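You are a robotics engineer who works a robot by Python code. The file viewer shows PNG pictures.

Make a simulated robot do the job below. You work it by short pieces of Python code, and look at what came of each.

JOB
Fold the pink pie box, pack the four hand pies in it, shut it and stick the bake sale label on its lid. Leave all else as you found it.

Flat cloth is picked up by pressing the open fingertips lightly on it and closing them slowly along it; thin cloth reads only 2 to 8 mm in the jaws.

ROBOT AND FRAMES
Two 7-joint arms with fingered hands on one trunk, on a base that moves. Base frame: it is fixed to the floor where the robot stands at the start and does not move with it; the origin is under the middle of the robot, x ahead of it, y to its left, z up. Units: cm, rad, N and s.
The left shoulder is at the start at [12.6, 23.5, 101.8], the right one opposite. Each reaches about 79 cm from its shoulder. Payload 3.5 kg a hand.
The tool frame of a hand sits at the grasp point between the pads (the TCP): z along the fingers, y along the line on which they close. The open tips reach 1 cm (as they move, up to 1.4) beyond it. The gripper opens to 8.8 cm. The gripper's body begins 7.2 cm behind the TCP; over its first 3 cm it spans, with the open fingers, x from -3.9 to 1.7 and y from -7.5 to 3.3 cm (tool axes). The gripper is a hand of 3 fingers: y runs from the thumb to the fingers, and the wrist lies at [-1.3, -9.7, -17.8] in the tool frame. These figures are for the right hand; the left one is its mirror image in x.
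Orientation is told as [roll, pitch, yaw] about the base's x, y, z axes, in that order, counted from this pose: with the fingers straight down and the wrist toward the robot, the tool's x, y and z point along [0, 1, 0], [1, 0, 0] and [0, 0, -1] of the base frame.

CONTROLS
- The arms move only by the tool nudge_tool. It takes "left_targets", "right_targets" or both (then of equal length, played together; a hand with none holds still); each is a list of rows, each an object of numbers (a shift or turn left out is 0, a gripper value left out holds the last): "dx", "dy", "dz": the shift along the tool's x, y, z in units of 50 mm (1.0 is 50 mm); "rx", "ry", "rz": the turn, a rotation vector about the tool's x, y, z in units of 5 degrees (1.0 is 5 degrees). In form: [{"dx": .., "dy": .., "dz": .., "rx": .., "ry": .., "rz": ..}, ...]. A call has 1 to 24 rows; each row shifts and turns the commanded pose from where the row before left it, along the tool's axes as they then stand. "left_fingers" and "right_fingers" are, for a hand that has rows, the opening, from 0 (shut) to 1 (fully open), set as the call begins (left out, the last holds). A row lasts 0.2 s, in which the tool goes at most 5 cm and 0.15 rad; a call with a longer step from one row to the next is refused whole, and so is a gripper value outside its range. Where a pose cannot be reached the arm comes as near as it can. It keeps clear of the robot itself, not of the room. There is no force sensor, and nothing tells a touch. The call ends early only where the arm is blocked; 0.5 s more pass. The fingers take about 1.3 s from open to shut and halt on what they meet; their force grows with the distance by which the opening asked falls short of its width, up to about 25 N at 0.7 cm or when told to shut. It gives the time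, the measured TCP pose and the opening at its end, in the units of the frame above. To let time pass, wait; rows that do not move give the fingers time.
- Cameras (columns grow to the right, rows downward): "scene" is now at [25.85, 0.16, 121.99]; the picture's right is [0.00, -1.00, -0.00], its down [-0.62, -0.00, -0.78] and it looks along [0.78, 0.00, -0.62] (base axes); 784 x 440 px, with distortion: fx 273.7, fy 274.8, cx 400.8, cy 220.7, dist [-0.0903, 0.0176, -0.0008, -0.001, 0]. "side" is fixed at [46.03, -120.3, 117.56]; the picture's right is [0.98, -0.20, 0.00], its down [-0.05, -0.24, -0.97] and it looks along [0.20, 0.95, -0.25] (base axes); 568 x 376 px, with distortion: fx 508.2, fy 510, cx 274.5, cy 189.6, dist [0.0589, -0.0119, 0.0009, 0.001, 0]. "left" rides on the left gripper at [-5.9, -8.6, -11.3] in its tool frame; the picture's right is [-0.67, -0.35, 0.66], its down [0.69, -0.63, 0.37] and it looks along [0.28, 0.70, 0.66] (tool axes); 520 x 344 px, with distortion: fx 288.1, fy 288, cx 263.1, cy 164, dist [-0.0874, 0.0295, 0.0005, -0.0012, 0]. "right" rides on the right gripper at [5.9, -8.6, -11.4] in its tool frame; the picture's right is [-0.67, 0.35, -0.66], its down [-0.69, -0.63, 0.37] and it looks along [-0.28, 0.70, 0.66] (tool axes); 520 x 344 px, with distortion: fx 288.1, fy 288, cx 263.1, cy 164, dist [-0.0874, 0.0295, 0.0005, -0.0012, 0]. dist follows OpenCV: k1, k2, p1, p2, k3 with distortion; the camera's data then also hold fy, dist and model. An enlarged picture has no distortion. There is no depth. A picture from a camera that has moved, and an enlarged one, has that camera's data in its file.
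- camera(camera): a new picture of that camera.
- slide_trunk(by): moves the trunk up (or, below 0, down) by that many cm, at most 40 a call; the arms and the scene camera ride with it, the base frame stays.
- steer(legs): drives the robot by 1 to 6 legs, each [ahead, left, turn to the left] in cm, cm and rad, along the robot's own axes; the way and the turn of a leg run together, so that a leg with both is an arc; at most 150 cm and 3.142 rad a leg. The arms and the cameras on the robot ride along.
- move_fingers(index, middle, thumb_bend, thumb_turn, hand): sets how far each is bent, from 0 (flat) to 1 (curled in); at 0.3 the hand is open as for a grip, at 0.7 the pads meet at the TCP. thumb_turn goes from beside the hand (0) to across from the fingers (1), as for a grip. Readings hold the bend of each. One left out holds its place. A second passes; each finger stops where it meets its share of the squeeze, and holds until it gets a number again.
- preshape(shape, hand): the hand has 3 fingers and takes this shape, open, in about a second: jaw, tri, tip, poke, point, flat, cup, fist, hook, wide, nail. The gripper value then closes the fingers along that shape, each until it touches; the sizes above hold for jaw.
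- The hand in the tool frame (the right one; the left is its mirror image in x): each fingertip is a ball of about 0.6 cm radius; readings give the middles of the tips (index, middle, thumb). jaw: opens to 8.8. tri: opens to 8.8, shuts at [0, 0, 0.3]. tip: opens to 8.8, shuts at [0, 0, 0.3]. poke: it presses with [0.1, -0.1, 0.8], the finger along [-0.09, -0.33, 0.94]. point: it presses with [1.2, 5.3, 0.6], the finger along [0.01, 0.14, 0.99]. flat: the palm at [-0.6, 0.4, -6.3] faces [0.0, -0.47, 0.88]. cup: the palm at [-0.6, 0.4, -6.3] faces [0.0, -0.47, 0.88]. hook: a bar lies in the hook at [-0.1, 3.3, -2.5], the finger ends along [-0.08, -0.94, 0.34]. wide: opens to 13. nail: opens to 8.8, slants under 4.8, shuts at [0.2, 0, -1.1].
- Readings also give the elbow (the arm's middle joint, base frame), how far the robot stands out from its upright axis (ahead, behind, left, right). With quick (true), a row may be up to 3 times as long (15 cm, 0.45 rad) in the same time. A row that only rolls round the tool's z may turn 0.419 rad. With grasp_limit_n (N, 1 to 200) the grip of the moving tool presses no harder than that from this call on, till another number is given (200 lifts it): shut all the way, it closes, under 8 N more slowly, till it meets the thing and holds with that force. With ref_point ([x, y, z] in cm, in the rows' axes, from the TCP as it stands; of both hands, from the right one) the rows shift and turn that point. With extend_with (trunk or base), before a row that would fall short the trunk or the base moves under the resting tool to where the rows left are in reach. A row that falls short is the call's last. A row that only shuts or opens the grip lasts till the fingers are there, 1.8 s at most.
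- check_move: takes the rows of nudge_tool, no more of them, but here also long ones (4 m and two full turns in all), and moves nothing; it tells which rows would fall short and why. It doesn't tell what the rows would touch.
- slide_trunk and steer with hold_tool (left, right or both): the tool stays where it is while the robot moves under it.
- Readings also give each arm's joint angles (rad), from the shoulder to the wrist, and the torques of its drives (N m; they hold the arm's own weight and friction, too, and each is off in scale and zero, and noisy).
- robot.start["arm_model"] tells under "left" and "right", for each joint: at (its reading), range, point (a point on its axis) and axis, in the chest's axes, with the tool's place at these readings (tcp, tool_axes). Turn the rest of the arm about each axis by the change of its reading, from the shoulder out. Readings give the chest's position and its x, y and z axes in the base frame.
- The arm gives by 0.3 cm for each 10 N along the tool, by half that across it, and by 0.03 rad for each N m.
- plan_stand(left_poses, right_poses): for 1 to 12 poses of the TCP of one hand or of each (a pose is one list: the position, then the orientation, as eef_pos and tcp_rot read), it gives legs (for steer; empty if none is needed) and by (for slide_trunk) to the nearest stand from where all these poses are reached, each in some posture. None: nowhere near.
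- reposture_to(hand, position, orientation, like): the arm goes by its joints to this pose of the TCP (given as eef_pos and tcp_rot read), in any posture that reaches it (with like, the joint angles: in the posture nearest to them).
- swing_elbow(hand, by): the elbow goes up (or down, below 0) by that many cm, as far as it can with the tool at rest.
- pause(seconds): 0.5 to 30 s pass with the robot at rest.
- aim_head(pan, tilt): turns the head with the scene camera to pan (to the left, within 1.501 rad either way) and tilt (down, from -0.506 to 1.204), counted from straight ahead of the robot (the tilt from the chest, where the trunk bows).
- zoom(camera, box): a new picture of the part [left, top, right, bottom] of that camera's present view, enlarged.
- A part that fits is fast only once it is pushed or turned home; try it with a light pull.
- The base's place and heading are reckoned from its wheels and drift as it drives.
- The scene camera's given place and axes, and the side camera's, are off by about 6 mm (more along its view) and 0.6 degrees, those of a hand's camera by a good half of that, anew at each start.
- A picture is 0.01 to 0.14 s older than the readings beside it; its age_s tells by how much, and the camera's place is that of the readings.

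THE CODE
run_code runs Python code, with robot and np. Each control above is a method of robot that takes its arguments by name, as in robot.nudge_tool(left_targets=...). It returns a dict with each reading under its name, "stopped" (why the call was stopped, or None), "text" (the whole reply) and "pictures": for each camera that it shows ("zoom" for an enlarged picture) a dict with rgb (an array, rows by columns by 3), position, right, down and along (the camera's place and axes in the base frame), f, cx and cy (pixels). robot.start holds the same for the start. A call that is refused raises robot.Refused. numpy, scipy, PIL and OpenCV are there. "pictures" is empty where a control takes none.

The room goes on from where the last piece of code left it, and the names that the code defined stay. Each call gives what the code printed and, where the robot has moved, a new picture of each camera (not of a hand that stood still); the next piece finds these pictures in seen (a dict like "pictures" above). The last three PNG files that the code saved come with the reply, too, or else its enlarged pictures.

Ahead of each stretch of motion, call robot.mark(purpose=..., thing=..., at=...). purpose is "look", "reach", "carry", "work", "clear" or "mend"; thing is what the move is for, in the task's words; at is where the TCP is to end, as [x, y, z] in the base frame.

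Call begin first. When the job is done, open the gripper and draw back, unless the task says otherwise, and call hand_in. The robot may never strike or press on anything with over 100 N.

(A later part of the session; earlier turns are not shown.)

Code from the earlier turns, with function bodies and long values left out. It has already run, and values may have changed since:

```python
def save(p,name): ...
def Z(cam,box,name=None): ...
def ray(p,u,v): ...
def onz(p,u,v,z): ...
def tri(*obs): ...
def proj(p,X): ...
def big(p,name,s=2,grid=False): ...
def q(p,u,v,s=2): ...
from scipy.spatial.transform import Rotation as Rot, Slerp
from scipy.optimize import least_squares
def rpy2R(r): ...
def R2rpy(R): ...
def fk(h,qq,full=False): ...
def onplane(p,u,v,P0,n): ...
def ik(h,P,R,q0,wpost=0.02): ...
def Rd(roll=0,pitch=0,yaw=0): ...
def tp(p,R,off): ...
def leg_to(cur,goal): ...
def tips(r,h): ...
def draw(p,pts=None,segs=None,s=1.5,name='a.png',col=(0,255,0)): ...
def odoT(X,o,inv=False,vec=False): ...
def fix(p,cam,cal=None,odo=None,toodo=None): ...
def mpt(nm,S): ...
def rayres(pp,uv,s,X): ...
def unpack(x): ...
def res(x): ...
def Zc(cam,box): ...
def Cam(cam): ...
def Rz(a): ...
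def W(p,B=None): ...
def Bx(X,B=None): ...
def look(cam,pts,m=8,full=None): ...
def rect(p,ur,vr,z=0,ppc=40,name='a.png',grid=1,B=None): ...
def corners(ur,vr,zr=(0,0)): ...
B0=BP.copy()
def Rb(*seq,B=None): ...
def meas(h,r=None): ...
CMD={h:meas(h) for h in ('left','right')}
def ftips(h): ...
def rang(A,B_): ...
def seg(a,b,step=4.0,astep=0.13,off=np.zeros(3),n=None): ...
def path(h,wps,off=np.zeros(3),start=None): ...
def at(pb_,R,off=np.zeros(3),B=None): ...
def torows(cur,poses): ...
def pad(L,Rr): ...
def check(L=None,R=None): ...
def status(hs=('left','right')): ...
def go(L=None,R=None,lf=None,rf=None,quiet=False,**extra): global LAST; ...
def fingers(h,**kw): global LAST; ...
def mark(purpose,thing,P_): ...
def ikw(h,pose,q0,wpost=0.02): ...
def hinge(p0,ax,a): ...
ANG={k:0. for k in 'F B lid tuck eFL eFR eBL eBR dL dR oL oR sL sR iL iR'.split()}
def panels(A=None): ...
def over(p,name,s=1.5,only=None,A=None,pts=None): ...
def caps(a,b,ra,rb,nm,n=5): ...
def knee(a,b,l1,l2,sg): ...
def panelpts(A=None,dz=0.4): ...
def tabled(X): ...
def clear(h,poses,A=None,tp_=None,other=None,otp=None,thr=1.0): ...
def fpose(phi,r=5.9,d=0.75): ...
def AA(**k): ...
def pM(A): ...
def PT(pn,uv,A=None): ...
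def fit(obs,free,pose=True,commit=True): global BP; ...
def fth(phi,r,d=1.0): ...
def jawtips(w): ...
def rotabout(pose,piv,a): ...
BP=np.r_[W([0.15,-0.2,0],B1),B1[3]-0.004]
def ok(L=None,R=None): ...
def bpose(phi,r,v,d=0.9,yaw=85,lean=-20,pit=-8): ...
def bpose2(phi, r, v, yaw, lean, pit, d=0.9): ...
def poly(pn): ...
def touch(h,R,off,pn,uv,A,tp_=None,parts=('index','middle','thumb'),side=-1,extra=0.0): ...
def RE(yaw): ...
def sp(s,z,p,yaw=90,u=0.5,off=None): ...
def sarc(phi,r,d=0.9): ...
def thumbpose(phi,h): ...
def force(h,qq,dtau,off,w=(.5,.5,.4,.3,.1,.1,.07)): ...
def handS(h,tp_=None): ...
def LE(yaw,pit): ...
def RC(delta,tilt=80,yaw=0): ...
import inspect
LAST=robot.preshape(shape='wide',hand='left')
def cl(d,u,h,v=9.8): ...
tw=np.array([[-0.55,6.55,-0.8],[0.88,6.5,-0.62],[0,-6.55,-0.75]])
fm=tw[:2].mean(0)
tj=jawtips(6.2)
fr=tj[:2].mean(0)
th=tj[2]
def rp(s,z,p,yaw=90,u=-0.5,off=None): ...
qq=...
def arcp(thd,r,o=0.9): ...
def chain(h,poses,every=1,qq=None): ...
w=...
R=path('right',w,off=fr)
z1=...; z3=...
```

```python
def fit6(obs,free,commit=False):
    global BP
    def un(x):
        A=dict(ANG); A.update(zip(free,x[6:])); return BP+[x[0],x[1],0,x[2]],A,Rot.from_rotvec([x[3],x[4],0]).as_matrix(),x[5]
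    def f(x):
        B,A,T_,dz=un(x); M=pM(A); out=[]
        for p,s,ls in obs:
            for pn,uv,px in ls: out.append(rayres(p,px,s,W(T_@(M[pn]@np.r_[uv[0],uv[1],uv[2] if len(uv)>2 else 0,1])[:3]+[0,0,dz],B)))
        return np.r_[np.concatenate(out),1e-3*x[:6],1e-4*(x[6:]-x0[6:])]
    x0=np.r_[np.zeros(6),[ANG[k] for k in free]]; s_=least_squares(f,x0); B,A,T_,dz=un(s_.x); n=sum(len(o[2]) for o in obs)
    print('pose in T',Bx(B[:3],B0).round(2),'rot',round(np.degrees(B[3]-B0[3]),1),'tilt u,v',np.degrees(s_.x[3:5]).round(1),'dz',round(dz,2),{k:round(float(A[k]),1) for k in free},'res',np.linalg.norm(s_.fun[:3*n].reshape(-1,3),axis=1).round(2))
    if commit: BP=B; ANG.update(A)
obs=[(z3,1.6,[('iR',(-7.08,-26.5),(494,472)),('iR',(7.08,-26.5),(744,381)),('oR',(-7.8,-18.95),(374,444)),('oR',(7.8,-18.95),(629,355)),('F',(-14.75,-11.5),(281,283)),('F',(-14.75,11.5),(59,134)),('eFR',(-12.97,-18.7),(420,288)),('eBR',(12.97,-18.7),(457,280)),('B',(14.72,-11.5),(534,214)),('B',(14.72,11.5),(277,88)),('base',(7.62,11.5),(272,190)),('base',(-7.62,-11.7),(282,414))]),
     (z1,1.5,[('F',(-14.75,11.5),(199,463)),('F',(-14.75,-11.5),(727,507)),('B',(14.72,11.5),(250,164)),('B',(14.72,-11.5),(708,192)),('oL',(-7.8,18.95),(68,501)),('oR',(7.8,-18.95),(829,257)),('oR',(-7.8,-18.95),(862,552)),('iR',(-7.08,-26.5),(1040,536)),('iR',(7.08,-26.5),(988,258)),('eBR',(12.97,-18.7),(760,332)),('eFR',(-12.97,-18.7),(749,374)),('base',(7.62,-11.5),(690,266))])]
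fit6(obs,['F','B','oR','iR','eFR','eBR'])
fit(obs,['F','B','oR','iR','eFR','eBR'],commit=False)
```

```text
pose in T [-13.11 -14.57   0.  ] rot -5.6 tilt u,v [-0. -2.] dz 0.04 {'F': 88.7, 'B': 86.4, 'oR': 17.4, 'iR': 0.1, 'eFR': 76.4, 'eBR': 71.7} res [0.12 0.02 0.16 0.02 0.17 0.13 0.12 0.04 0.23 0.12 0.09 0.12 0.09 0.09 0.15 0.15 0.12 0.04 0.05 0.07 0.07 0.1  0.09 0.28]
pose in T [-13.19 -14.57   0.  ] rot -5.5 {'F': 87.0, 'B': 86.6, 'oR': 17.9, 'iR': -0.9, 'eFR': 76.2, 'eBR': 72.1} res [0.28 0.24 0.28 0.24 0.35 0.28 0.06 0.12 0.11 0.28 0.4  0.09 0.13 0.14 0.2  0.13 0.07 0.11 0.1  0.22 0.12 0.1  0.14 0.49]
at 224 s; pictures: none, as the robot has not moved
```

```python
fit6(obs,['F','B','oR','iR','eFR','eBR'],commit=True)
CMD['right']=meas('right')
print(Bx(CMD['right'][0]+tj@CMD['right'][1].T).round(2), LAST['left_fingertips'])
w=[(rp(-15.0,2.9,49,81,-0.8),2.0),(rp(-13.0,2.9,50,83,-0.6),2.0)]+[(rp(*arcp(t,13.2),p,y),1.7) for t,p,y in ((25,52,85),(38,55,87),(52,58,89),(68,62,90))]
R=path('right',w,off=fr); R+= [R[-1]]*2
c=CMD['left']; Pf=c[0]+c[1]@fm; Re=Rot.from_rotvec(Rz(BP[3])@np.array([0,np.radians(2.0),0])).as_matrix()@c[1]
Pe=(Pf+Rz(BP[3])@np.array([-0.35,0,0])-Re@fm,Re)
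print(Bx(c[0]+tw@c[1].T).round(2),Bx(Pe[0]+tw@Pe[1].T).round(2))
L=seg(c,Pe,n=3)
if ok(L,R):
    mark('work','pink pie box: raise the right side wall',R[-1][0])
    go(L=L,R=R,lf=1.0,rf=0.7)
    print(LAST['left_fingertips'],LAST['right_fingertips'])
    ANG.update(oR=58,sR=8,iR=8,F=85,B=82,eFR=85,eBR=83)
    pr=Cam('right'); over(pr,'a_right.png',2)
    z1=look('scene',corners((-9,12),(-24,18),(0,10))); over(z1,'a1.png',1.5)
    z3=look('side',corners((-9,15),(-24,14),(0,12))); over(z3,'a3.png',1.6)
```

```text
pose in T [-13.11 -14.57   0.  ] rot -5.6 tilt u,v [-0. -2.] dz 0.04 {'F': 88.7, 'B': 86.4, 'oR': 17.4, 'iR': 0.1, 'eFR': 76.4, 'eBR': 71.7} res [0.12 0.02 0.16 0.02 0.17 0.13 0.12 0.04 0.23 0.12 0.09 0.12 0.09 0.09 0.15 0.15 0.12 0.04 0.05 0.07 0.07 0.1  0.09 0.28]
[[ -0.53 -27.86   3.2 ]
 [  0.83 -28.11   3.19]
 [ -0.96 -32.91  -2.18]] [[-0.63, 6.45, -0.71], [0.83, 6.35, -0.53], [-0.61, -6.53, -0.84]]
[[ 9.14 10.2   6.02]
 [ 8.99 10.27  4.58]
 [-3.96  9.92  6.38]] [[ 8.82 10.2   6.01]
 [ 8.62 10.27  4.59]
 [-4.27  9.92  6.84]]
check n=14: every row is in reach
t 230.4
left tcp [2.24 9.29 5.95] err [-0.01 -0.05 -0.07] [ 0.   0.2 -0.2] w 12.99 bend [0.13, 0.15, 0.0, 1.0]
   tips [[9.19, 10.54, 5.92], [9.17, 10.67, 4.44], [-4.85, 10.42, 6.96]] tq [6.08, 4.5, 4.19, 3.87, 0.17, -0.01, 0.0] q [0.27, 0.75, -0.66, 1.8, 2.02, -0.31, 0.32] elb [-31.  43.  15.]
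right tcp [ -0.93 -19.74   9.01] err [-0.25  0.07  0.08] [-0.5 -0.2  0.1] w 6.18 bend [0.42, 0.42, 0.43, 0.99]
   tips [[-1.48, -17.61, 12.08], [-0.03, -17.73, 12.11], [-0.97, -21.41, 5.54]] tq [5.88, 8.01, 3.89, 0.64, 0.25, 0.59, 0.0] q [0.83, 1.26, -1.52, 1.55, -0.07, 1.51, 0.15] elb [-16. -49.  31.]
[[-0.52, 6.94, -1.2], [0.95, 7.08, -1.07], [-0.01, -7.13, -1.31]] [[0.53, 3.72, 0.41], [-0.92, 3.68, 0.29], [0.05, -3.85, 0.19]]
at 230 s; pictures: scene, right, left, side, a_right.png, a1.png, a3.png
```

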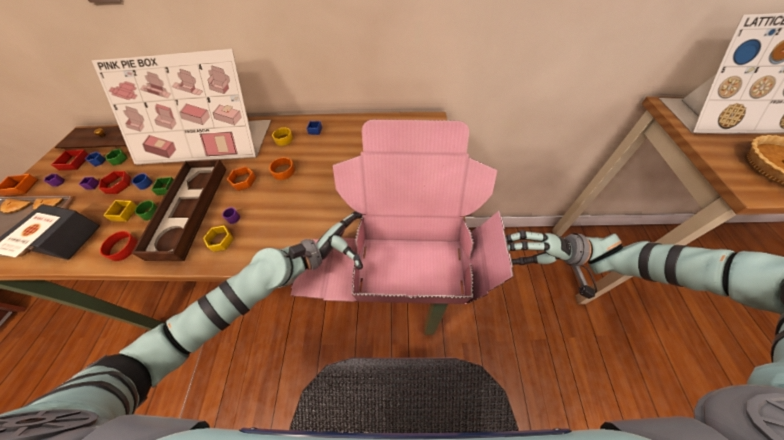

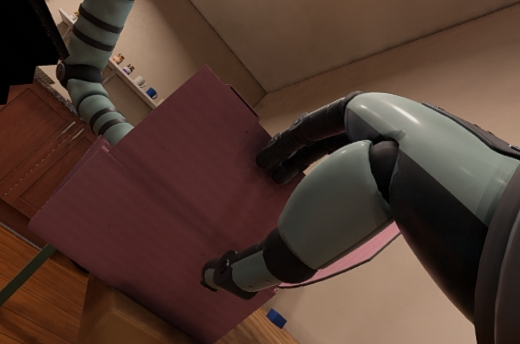

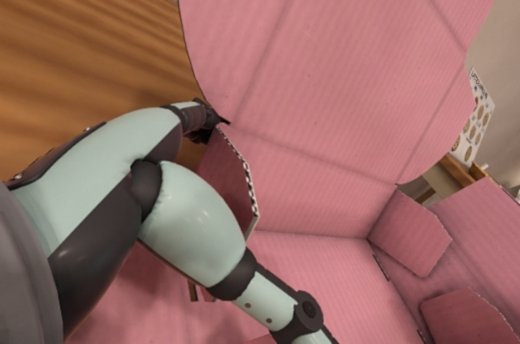

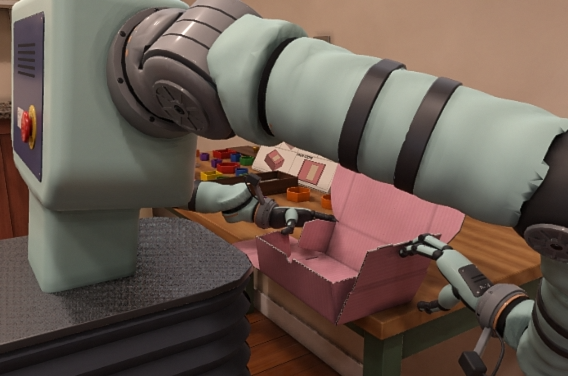

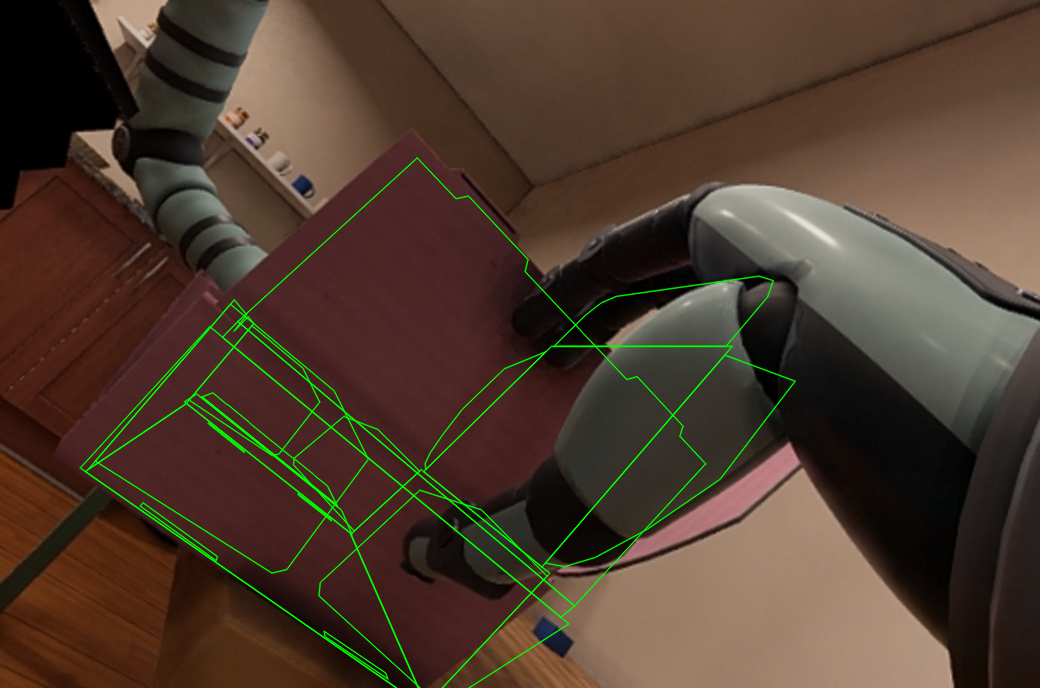

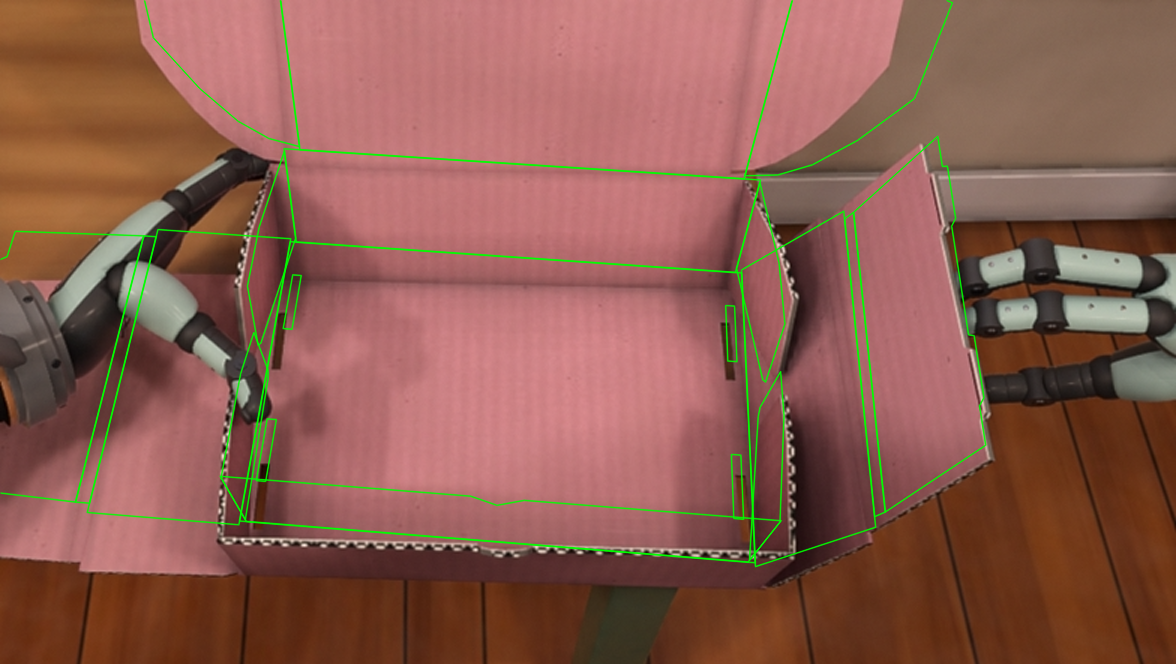

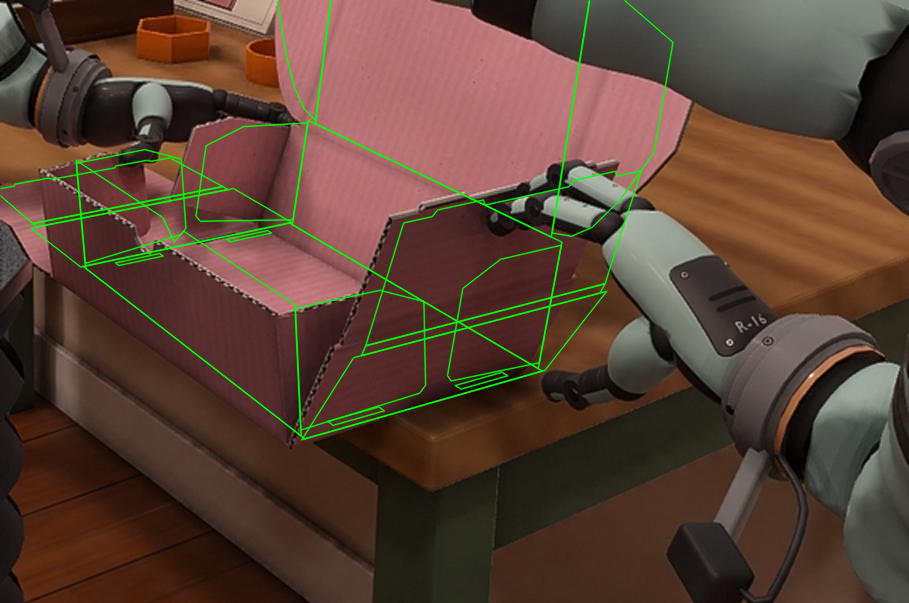

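```python
obs=[(z3,1.6,[('iR',(-7.08,-26.5),(389,220)),('iR',(7.08,-26.5),(617,161)),('oR',(-7.8,-18.95),(328,350)),('F',(-14.75,-11.5),(280,316)),('F',(-14.75,11.5),(42,171)),('B',(14.72,11.5),(291,122)),('base',(7.62,11.5),(262,222)),('base',(-7.62,-11.7),(291,441)),('eBL',(12.97,18.7),(194,130))]),
     (z1,1.5,[('F',(-14.75,11.5),(222,538)),('F',(-14.75,-11.5),(791,551)),('B',(14.72,11.5),(273,165)),('B',(14.72,-11.5),(749,181)),('oL',(-7.8,18.95),(80,571)),('oR',(-7.8,-18.95),(869,541)),('iR',(-7.08,-26.5),(990,460)),('iR',(7.08,-26.5),(921,146)),('eBR',(12.97,-18.7),(794,295)),('eFR',(-12.97,-18.7),(785,398)),('base',(7.62,-11.5),(737,290)),('base',(7.62,11.5),(281,279)),('base',(2.47,11.15),(277,368)),('base',(5.62,11.15),(282,314)),('base',(2.47,-11.15),(730,379)),('base',(5.62,-11.15),(725,323))])]
ANG.update(B=72)
fit6(obs,['F','B','oR','iR','eFR','eBR','eBL'])
print(Bx(tips(LAST,'left'),B0),Bx(tips(LAST,'right'),B0))
```

```text
pose in T [-14.79 -14.45   0.  ] rot -2.4 tilt u,v [ 0.2 -0.4] dz 0.07 {'F': 83.4, 'B': 69.8, 'oR': 66.6, 'iR': -5.6, 'eFR': 85.0, 'eBR': 80.3, 'eBL': 87.3} res [0.06 0.06 0.16 0.11 0.13 0.07 0.33 0.27 0.13 0.06 0.17 0.07 0.25 0.12 0.11 0.09 0.11 0.27 0.15 0.44 0.08 0.06 0.16 0.05 0.01]
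[[ -2.941  -4.971   5.92 ]
 [ -2.951  -4.841   4.443]
 [-16.927  -3.726   6.956]] [[-16.288 -31.947  12.081]
 [-14.856 -32.208  12.108]
 [-16.151 -35.785   5.536]]
at 230 s; pictures: none, as the robot has not moved
```

```python
fit6(obs,['F','B','oR','iR','eFR','eBR','eBL'],commit=True)
ANG.update(oR=63,sR=0,iR=0)
tj=ftips('right').copy(); fr=tj[:2].mean(0); th=tj[2]; tmid=tj[1]
tw=ftips('left').copy(); fm=tw[:2].mean(0)
CMD['right']=meas('right'); CMD['left']=meas('left')
print(Bx(tips(LAST,'right')).round(2),Bx(tips(LAST,'left')).round(2))
def rq(u,v,z,p,yaw,off=None): return at([u,v,z],Rb('y',-p,'z',yaw),tmid if off is None else off)
w=[(rq(-3.5,-21,10.5,55,86),3.0),(rq(-10,-20,9,45,80),3.5),(rq(-11.3,-13,8,33,74),4),(rq(-11,-1,6,25,68),4.3),(rq(-10.2,4.5,5,25,68),3)]
R=path('right',w,off=tmid)
A_=AA(oR=46,F=78)
clear('right',R,A=A_,thr=1.5)
R2=path('right',[(rq(-8.45+3.5,4.5,5,25,68),1.0)],start=R[-1],off=tmid)
chain('right',R+R2,2)
# left: thumb up, 1 cm forward
c=CMD['left']; print(np.degrees(np.arcsin(-(Rz(-BP[3])@c[1][:,1])[2])))
Pl=cl(11,8.95+3.5,5.25,10.0); print(Bx(Pl[0]+tw@Pl[1].T).round(2))
ok(seg(c,Pl,n=3),R+R2)
```

```text
pose in T [-14.79 -14.45   0.  ] rot -2.4 tilt u,v [ 0.2 -0.4] dz 0.07 {'F': 83.4, 'B': 69.8, 'oR': 66.6, 'iR': -5.6, 'eFR': 85.0, 'eBR': 80.3, 'eBL': 87.3} res [0.06 0.06 0.16 0.11 0.13 0.07 0.33 0.27 0.13 0.06 0.17 0.07 0.25 0.12 0.11 0.09 0.11 0.27 0.15 0.44 0.08 0.06 0.16 0.05 0.01]
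[[ -0.75 -17.55  12.08]
 [  0.69 -17.75  12.11]
 [ -0.45 -21.38   5.54]] [[11.44  9.97  5.92]
 [11.43 10.1   4.44]
 [-2.58 10.62  6.96]]
  right 1 {'middle/iR': 0.15, 'index/iR': 0.23}
  right 2 {'middle/iR': -0.0, 'index/iR': 0.67}
  right 7 {'middle/F': 1.45}
  right 8 {'middle/F': 1.29}
  right 9 {'middle/F': 0.84}
  right 10 {'middle/F': 0.48}
0 [ 0.81  1.33 -1.54  1.59 -0.08  1.48  0.14] 0.0 0.0
2 [ 0.73  1.5  -1.58  1.83 -0.01  1.25  0.1 ] 0.0 0.0
4 [ 0.68  1.6  -1.59  2.16  0.26  0.75  0.06] 0.0 0.0
6 [ 0.33  1.41 -1.13  2.39  0.66  0.06  0.01] 0.0 0.0
8 [ 0.2   0.97 -0.95  2.43  0.57 -0.59  0.31] 0.0 0.0
10 [ 0.25  0.74 -1.    2.34  0.54 -0.75  0.35] 0.0 0.0
12 [ 0.31  0.75 -0.99  2.3   0.58 -0.73  0.34] 0.0 0.0
14 [ 0.36  0.75 -0.99  2.26  0.63 -0.7   0.34] 0.0 0.0
16 [ 0.41  0.76 -0.99  2.22  0.67 -0.67  0.33] 0.0 0.0
6.1879441874128895
[[12.52  9.94  5.98]
 [12.38 10.06  4.52]
 [-1.38 10.13  8.2 ]]
check n=17: every row is in reach
at 230 s; pictures: scene, side
```

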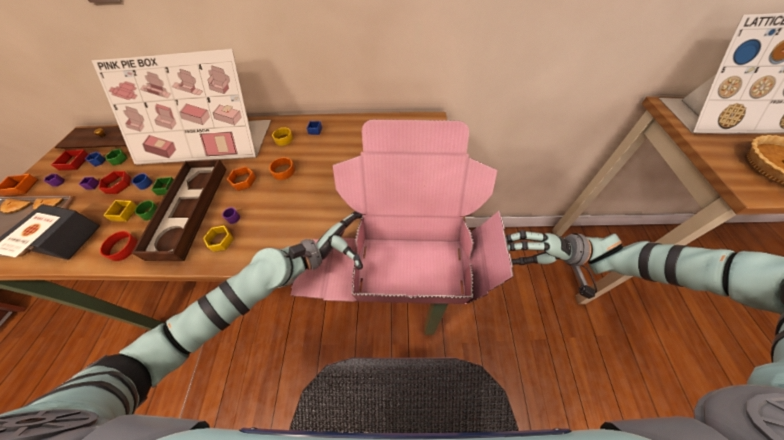

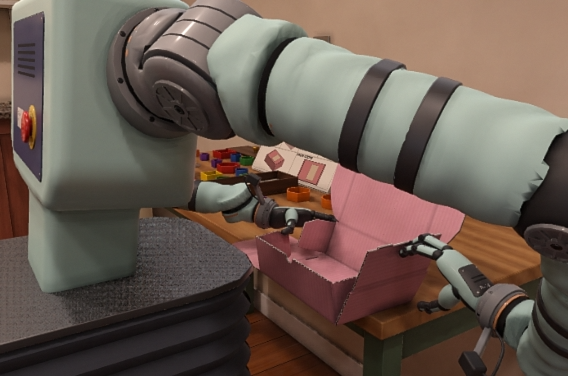

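```python
w=[(rq(-1.0,-24.0,8.5,54,86),3.8),(rq(-10.5,-22.5,7.5,44,80),4.2),(rq(-11.6,-13,7.5,33,74),4.5),(rq(-11.4,-1,6,25,68),4.5),(rq(-10.4,4.5,5,25,68),3)]
R=path('right',w,off=tmid)
clear('right',R[1:],A=AA(oR=42,F=78),thr=0.9)
R2=path('right',[(rq(-8.42+3.5,4.5,5,25,68),0.9)],start=R[-1],off=tmid)
L=seg(CMD['left'],Pl,n=4)
if ok(L,R+R2):
    mark('mend','pink pie box: push it back from the table edge',R2[-1][0])
    go(L=L,R=R+R2+[R2[-1]])
    BP=BP+np.r_[Rz(BP[3])@np.array([3.5,0,0]),0]; ANG.update(F=92,B=87,oR=43,eFR=87,eBR=84)
    status()
    pl=Cam('left'); over(pl,'a_left.png',2)
    z1=look('scene',corners((-9,12),(-24,18),(0,10))); over(z1,'a1.png',1.5)
    z3=look('side',corners((-9,15),(-24,14),(0,12))); over(z3,'a3.png',1.6)
```

```text
right 0 {'middle/iR': -0.06, 'index/iR': 0.02}
  right 2 {'middle/iR': 0.86, 'index/iR': 0.89}
  right 3 {'middle/iR': 0.6}
  right 12 {'middle/F': 0.67}
check n=21: every row is in reach
t 235.3
left tcp [5.81 9.04 6.39] err [ 0.24  0.2  -0.21] [-0.2 -0.1 -0.1] w 13.0 bend [0.12, 0.15, 0.0, 1.0]
   tips [[12.99, 10.24, 5.83], [12.62, 10.24, 4.31], [-1.14, 10.35, 7.97]] tq [6.22, 4.66, 3.04, 3.96, 0.04, -0.46, 0.03] q [0.42, 0.86, -0.84, 1.83, 1.94, -0.14, 0.52] elb [-24.  46.  18.]
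right tcp [-6.91  1.63  3.94] err [ 0.16 -0.01  0.23] [0.4 0.  0.1] w 5.91 bend [0.42, 0.44, 0.43, 0.99]
   tips [[-6.12, 5.02, 5.24], [-4.96, 4.31, 5.16], [-8.23, -1.5, 2.12]] tq [4.24, 1.38, 3.64, 3.81, -0.2, 0.67, -0.03] q [0.25, 0.65, -0.81, 2.22, 0.86, -0.8, 0.08] elb [-26. -39.  13.]
left tcp [2.31 9.04 6.39] err [ 0.24  0.2  -0.21] [-0.2 -0.1 -0.1] w 13.0 bend [0.12, 0.15, 0.0, 1.0]
   tips [[9.49, 10.24, 5.83], [9.12, 10.24, 4.31], [-4.64, 10.35, 7.97]] tq [6.22, 4.66, 3.04, 3.96, 0.04, -0.46, 0.03] q [0.42, 0.86, -0.84, 1.83, 1.94, -0.14, 0.52] elb [-27.  46.  18.]
right tcp [-10.41   1.63   3.94] err [ 0.16 -0.01  0.23] [0.4 0.  0.1] w 5.91 bend [0.42, 0.44, 0.43, 0.99]
   tips [[-9.62, 5.02, 5.24], [-8.46, 4.31, 5.16], [-11.73, -1.5, 2.12]] tq [4.24, 1.38, 3.64, 3.81, -0.2, 0.67, -0.03] q [0.25, 0.65, -0.81, 2.22, 0.86, -0.8, 0.08] elb [-30. -39.  13.]
at 235 s; pictures: scene, right, left, side, a_left.png, a1.png, a3.png
```

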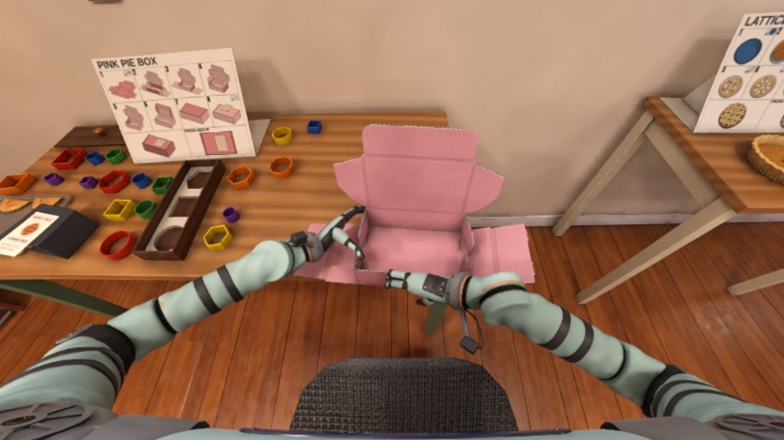

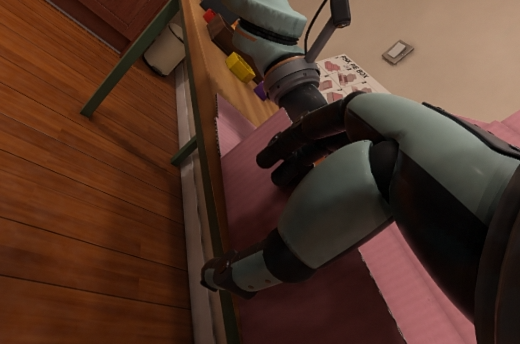

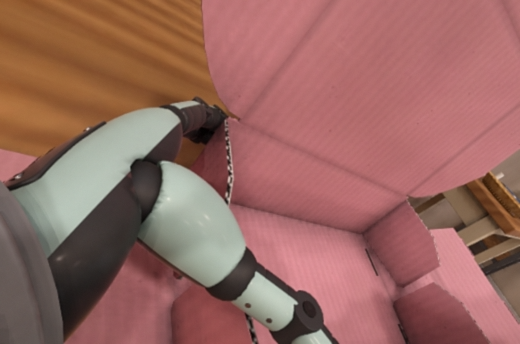

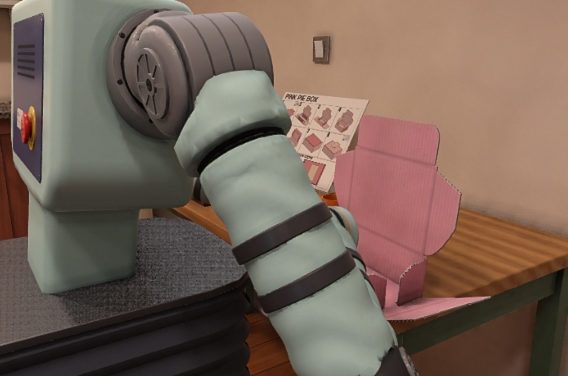

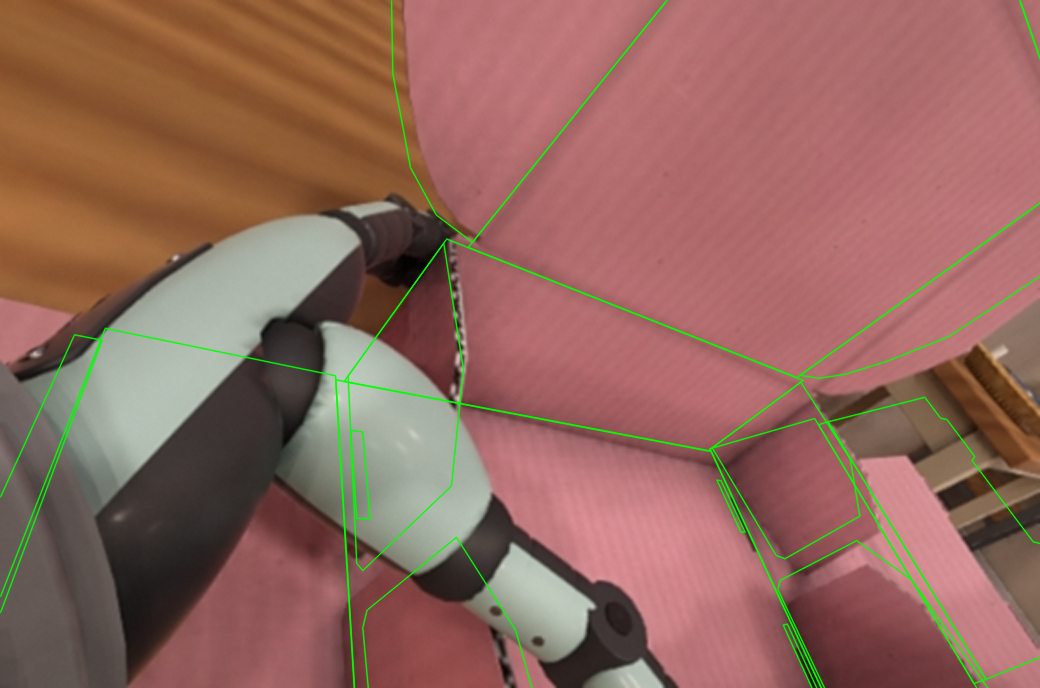

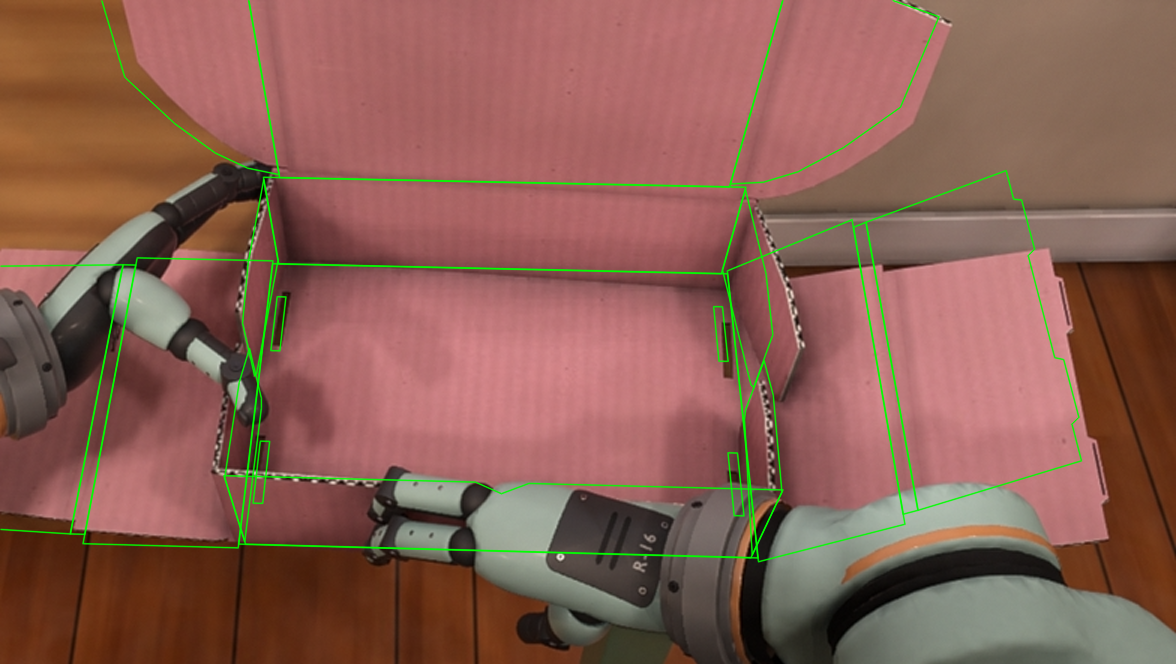

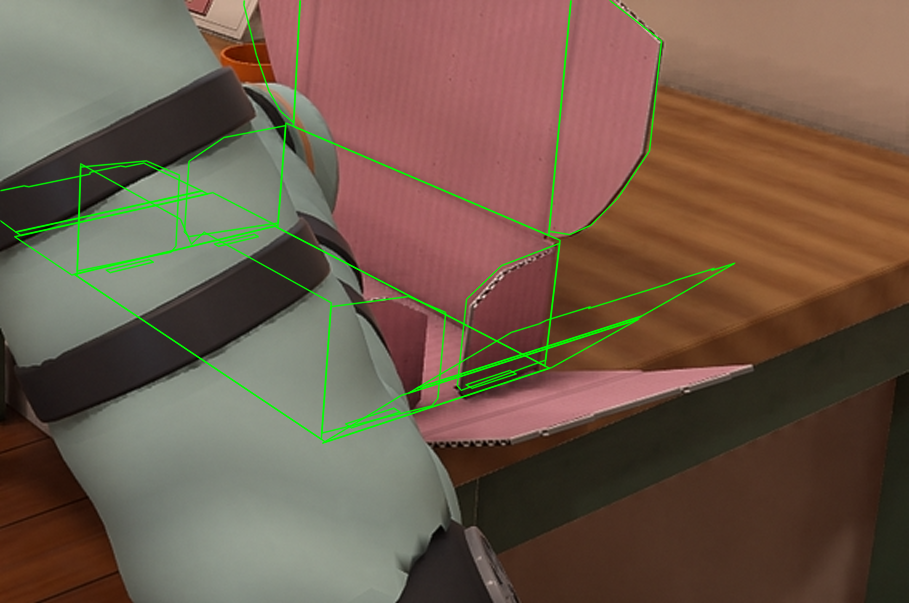

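```python
ANG.update(oR=26)
obs=[(z3,1.6,[('iR',(-7.08,-26.5),(512,439)),('iR',(7.08,-26.5),(751,366)),('B',(14.72,-11.5),(556,241)),('eBR',(12.97,-18.7),(473,303)),('eFR',(-12.97,-18.7),(427,316))]),
     (z1,1.5,[('F',(-14.75,11.5),(218,468)),('B',(14.72,11.5),(272,178)),('B',(14.72,-11.5),(756,200)),('oL',(-7.8,18.95),(75,528)),('oR',(7.8,-18.95),(882,266)),('iR',(-7.08,-26.5),(1109,540)),('iR',(7.08,-26.5),(1049,249)),('eBR',(12.97,-18.7),(799,347)),('eFR',(-12.97,-18.7),(762,382)),('base',(7.62,-11.5),(732,288)),('base',(7.62,11.5),(286,262)),('base',(5.62,11.15),(286,293)),('base',(2.47,-11.15),(728,377)),('base',(5.62,-11.15),(724,322))])]
fit6(obs,['F','B','oR','eFR','eBR'])
fit(obs,['F','B','oR','eFR','eBR'])
status()
over(z1,'a1.png',1.5)
z2=look('scene',corners((-9,9),(-15,-9),(0,8))); over(z2,'a2.png',1.2)
z4=look('scene',corners((-9,9),(9,15),(0,8))); over(z4,'a4.png',1.2)
```

```text
pose in T [-11.75 -14.57   0.  ] rot -5.5 tilt u,v [-0.5 -0.1] dz 0.06 {'F': 93.4, 'B': 85.3, 'oR': 25.1, 'eFR': 87.9, 'eBR': 74.8} res [0.1  0.1  0.18 0.12 0.06 0.16 0.31 0.02 0.19 0.16 0.03 0.04 0.09 0.11 0.1  0.05 0.11 0.07 0.09]
pose in T [-11.73 -14.58   0.  ] rot -5.4 {'F': 92.7, 'B': 85.0, 'oR': 26.1, 'eFR': 88.3, 'eBR': 75.5} res [0.09 0.1  0.25 0.16 0.04 0.11 0.37 0.04 0.16 0.18 0.09 0.09 0.03 0.08 0.16 0.06 0.1  0.12 0.11]
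left tcp [2.27 9.18 6.39] err [ 0.23  0.21 -0.21] [-0.1 -0.1 -0.1] w 13.0 bend [0.12, 0.15, 0.0, 1.0]
   tips [[9.37, 10.75, 5.83], [9.01, 10.74, 4.31], [-4.75, 10.12, 7.97]] tq [6.22, 4.66, 3.04, 3.96, 0.04, -0.46, 0.03] q [0.42, 0.86, -0.84, 1.83, 1.94, -0.14, 0.52] elb [-29.  44.  18.]
right tcp [-10.05   1.11   3.94] err [ 0.16 -0.    0.23] [0.4 0.  0.1] w 5.91 bend [0.42, 0.44, 0.43, 0.99]
   tips [[-9.44, 4.54, 5.24], [-8.24, 3.89, 5.16], [-11.2, -2.09, 2.12]] tq [4.24, 1.38, 3.64, 3.81, -0.2, 0.67, -0.03] q [0.25, 0.65, -0.81, 2.22, 0.86, -0.8, 0.08] elb [-27. -40.  13.]
at 235 s; pictures: a1.png, a2.png, a4.png
```

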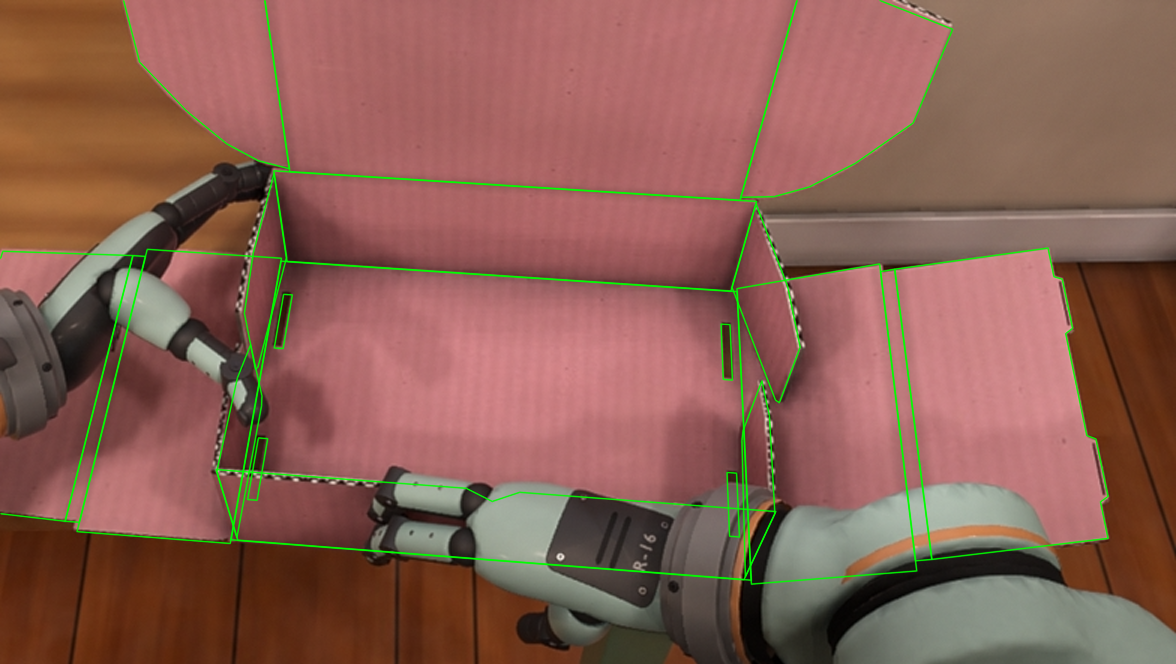

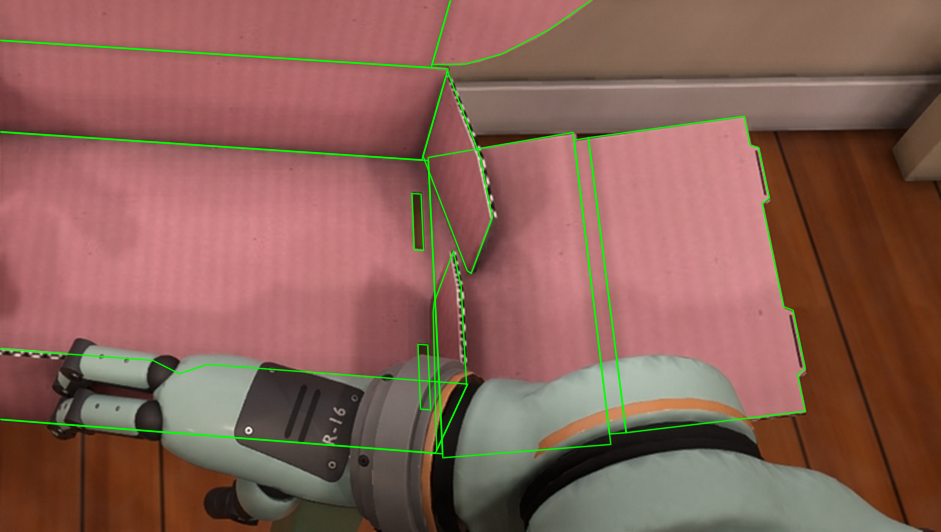

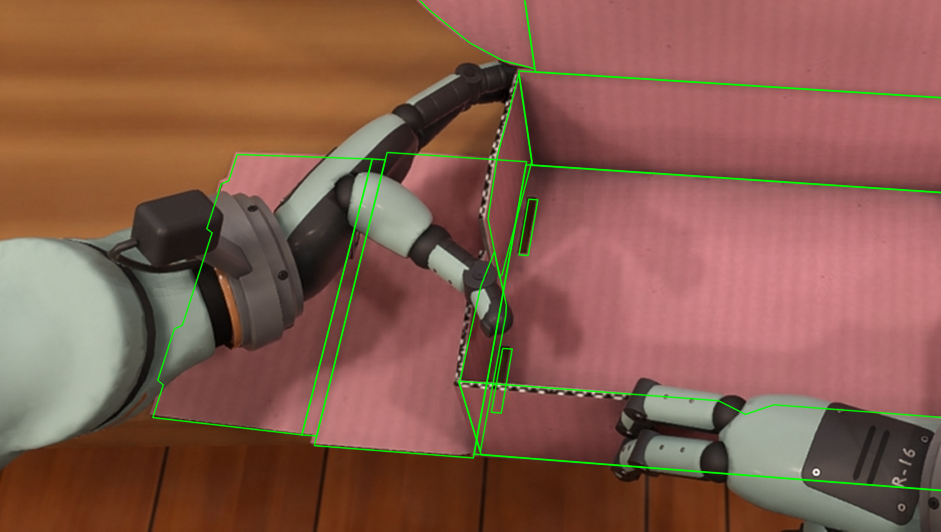

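```python
zl=Zc('left',[150,200,400,344]); 
over(zl,'a1.png',1.6,pts=tips(LAST,'left'))
over(z4,'a4.png',1.2,pts=tips(LAST,'left'))
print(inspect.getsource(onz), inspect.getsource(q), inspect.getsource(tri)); print(zl['rgb'].shape)
```

```text
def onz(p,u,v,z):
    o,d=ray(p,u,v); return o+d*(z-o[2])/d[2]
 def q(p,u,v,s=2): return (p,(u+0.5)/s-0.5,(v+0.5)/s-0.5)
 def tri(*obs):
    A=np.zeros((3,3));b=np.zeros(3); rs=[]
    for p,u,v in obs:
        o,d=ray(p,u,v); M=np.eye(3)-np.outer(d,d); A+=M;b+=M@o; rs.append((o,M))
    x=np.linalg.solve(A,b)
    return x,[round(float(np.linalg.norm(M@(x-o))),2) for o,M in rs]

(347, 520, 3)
at 235 s; pictures: a1.png, a4.png
```

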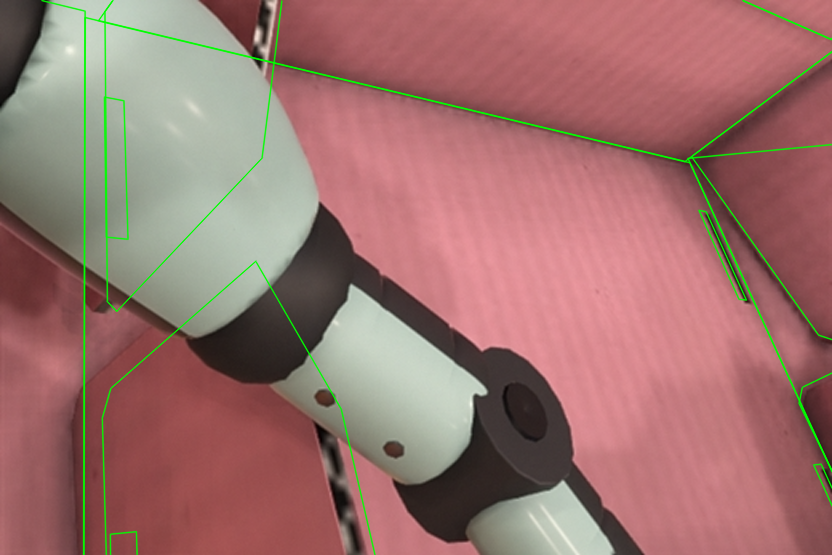

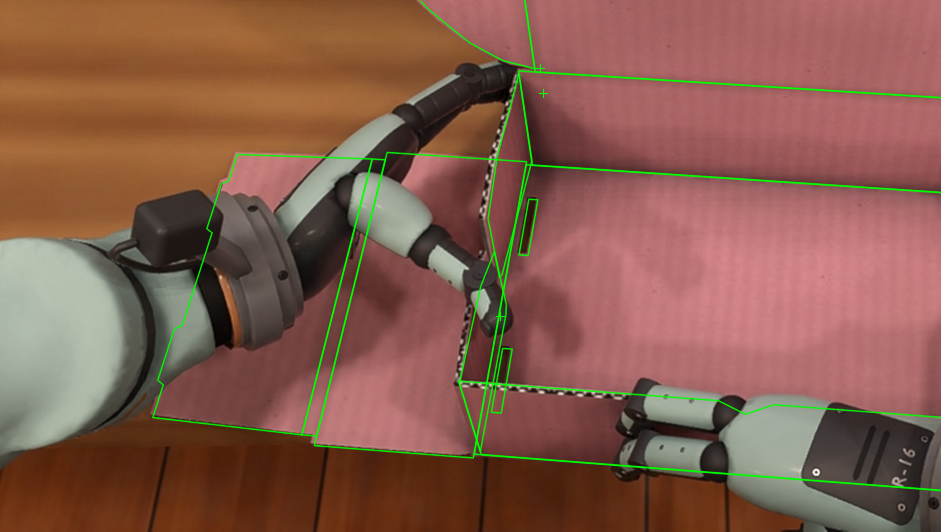

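```python
for px in [(328,440),(352,545)]:
    print('edge',Bx(onz(*q(zl,*px,1.6),BP[2]+6.55)).round(2))
for px in [(462,360),(468,322)]:
    print('edge scene',Bx(onz(*q(z4,*px,1.2),BP[2]+6.7)).round(2))
x,e=tri(q(zl,524,410,1.6),q(z4,480,275,1.2)); print('joint top',Bx(x).round(2),e)
x,e=tri(q(zl,270,300,1.6),q(z4,428,243,1.2)); print('knee',Bx(x).round(2),e)
print('joint on 9',Bx(onz(*q(zl,524,410,1.6),BP[2]+8.9)).round(2),Bx(onz(*q(z4,480,275,1.2),BP[2]+8.9)).round(2))
```

```text
edge [-2.99 11.88  6.55]
edge [-4.03 11.77  6.55]
edge scene [-6.2 11.6  6.7]
edge scene [-4.49 11.66  6.7 ]
joint top [-3.39 11.05  8.83] [0.0, 0.0]
knee [-1.97 13.58  8.27] [0.17, 0.17]
joint on 9 [-3.41 11.14  8.9 ] [-3.42 11.04  8.9 ]
at 235 s; pictures: none, as the robot has not moved
```

```python
tw=ftips('left').copy(); fm=tw[:2].mean(0); tl=tw[2]
def claw(T_,fv,fh):
    def f(x):
        P_,R_=at(T_,RC(x[0],80,x[1]),tl); F_=Bx(P_+R_@fm); return [F_[1]-fv,F_[2]-fh]
    x=least_squares(f,[5,0]).x; p_=at(T_,RC(x[0],80,x[1]),tl); print(x.round(1),Bx(p_[0]+tw@p_[1].T).round(2).tolist()); return p_
CMD['left']=meas('left')
Pa=claw([-4.5,11.5,7.6],10.3,5.15); Pb=claw([-4.35,11.5,6.45],10.2,5.2)
L=seg(CMD['left'],Pa,n=2,off=tl)+[Pa]+seg(Pa,Pb,n=3,off=tl)+[Pb]
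tq0=np.array(LAST['left_joint torques'])
if ok(L):
    mark('work','pink pie box: hold it down by the front-left ear',Pb[0])
    go(L=L)
    print(LAST['left_fingertips'],force('left',np.array(LAST['left_joint angles']),np.array(LAST['left_joint torques'])-tq0,tl))
    zl=Zc('left',[150,200,400,344]); over(zl,'a1.png',1.6,pts=tips(LAST,'left'))
    z4=look('scene',corners((-9,9),(9,15),(0,8))); over(z4,'a4.png',1.2,pts=tips(LAST,'left'))
```

```text
[ 9.1 -4.6] [[9.64, 10.28, 5.92], [9.33, 10.32, 4.38], [-4.5, 11.5, 7.6]]
[ 4.2 -5. ] [[9.87, 10.19, 5.98], [9.69, 10.21, 4.42], [-4.35, 11.5, 6.45]]
check n=7: every row is in reach
t 237.2
left tcp [2.38 9.57 5.88] err [-0.23 -0.04  0.19] [0.3 0.4 0. ] w 13.0 bend [0.14, 0.15, 0.0, 1.0]
   tips [[9.46, 10.05, 5.92], [9.46, 10.18, 4.57], [-4.49, 11.31, 6.99]] tq [6.11, 5.46, 2.22, 3.39, -0.35, -0.35, -0.22] q [0.32, 0.69, -0.58, 1.68, 2.17, -0.55, 0.24] elb [-31.  41.  14.]
right tcp [-10.03   1.13   3.93] err [0.18 0.02 0.22] [ 0.2  0.  -0.1] w 6.04 bend [0.42, 0.41, 0.43, 0.99]
   tips [[-9.41, 4.57, 5.22], [-8.05, 4.19, 5.29], [-11.19, -2.07, 2.12]] tq [3.6, 1.68, 3.18, 4.4, -0.03, 0.53, 0.05] q [0.25, 0.65, -0.81, 2.22, 0.85, -0.8, 0.08] elb [-27. -40.  13.]
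[[-0.4, 6.99, -1.18], [0.95, 7.08, -1.07], [-0.33, -7.06, -1.23]] (array([-1.475,  1.213,  2.975]), array([ 0.3 ,  0.82, -0.37,  0.33, -0.01,  0.06, -0.05]))
at 237 s; pictures: scene, left, side, a1.png, a4.png
```

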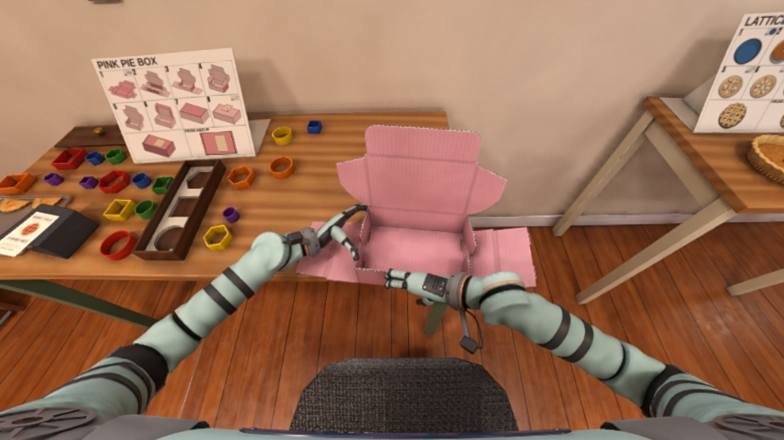

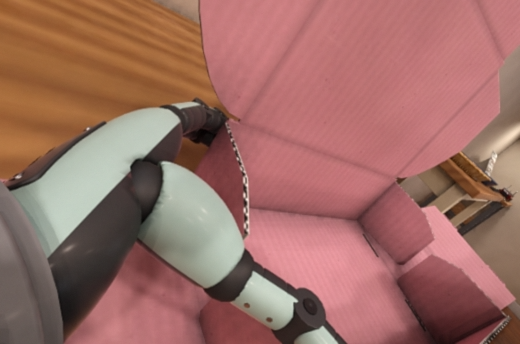

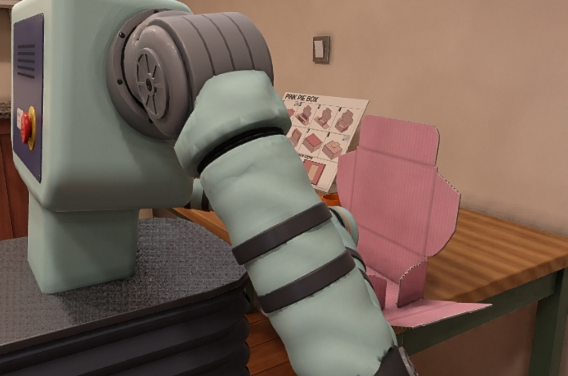

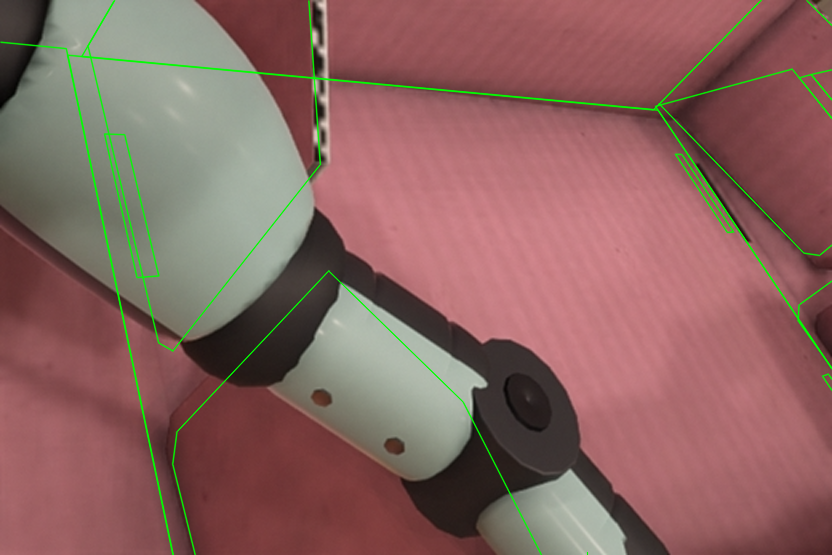

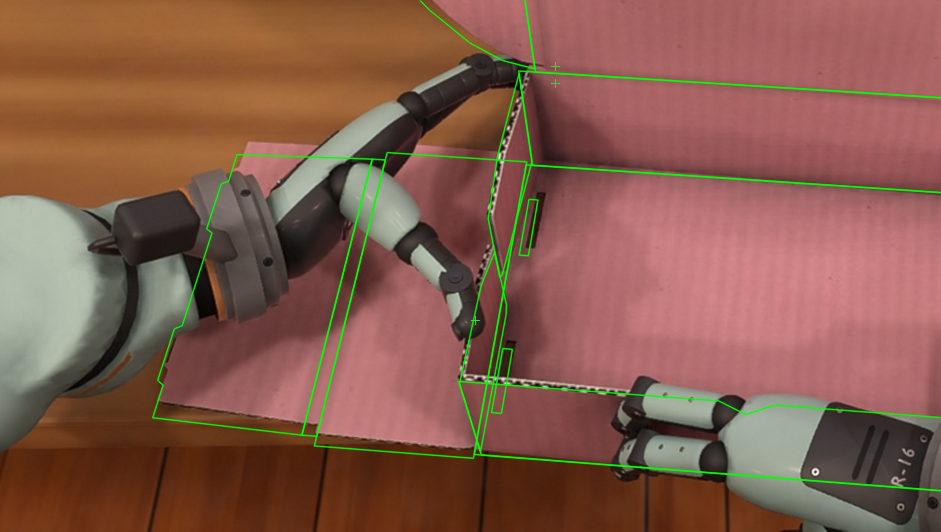

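```python
z1=look('scene',corners((-9,12),(-24,18),(0,10))); over(z1,'a1.png',1.5,pts=tips(LAST,'left'))
z3=look('side',corners((-9,15),(-24,14),(0,12))); over(z3,'a3.png',1.6)
```

```text
at 237 s; pictures: a1.png, a3.png
```

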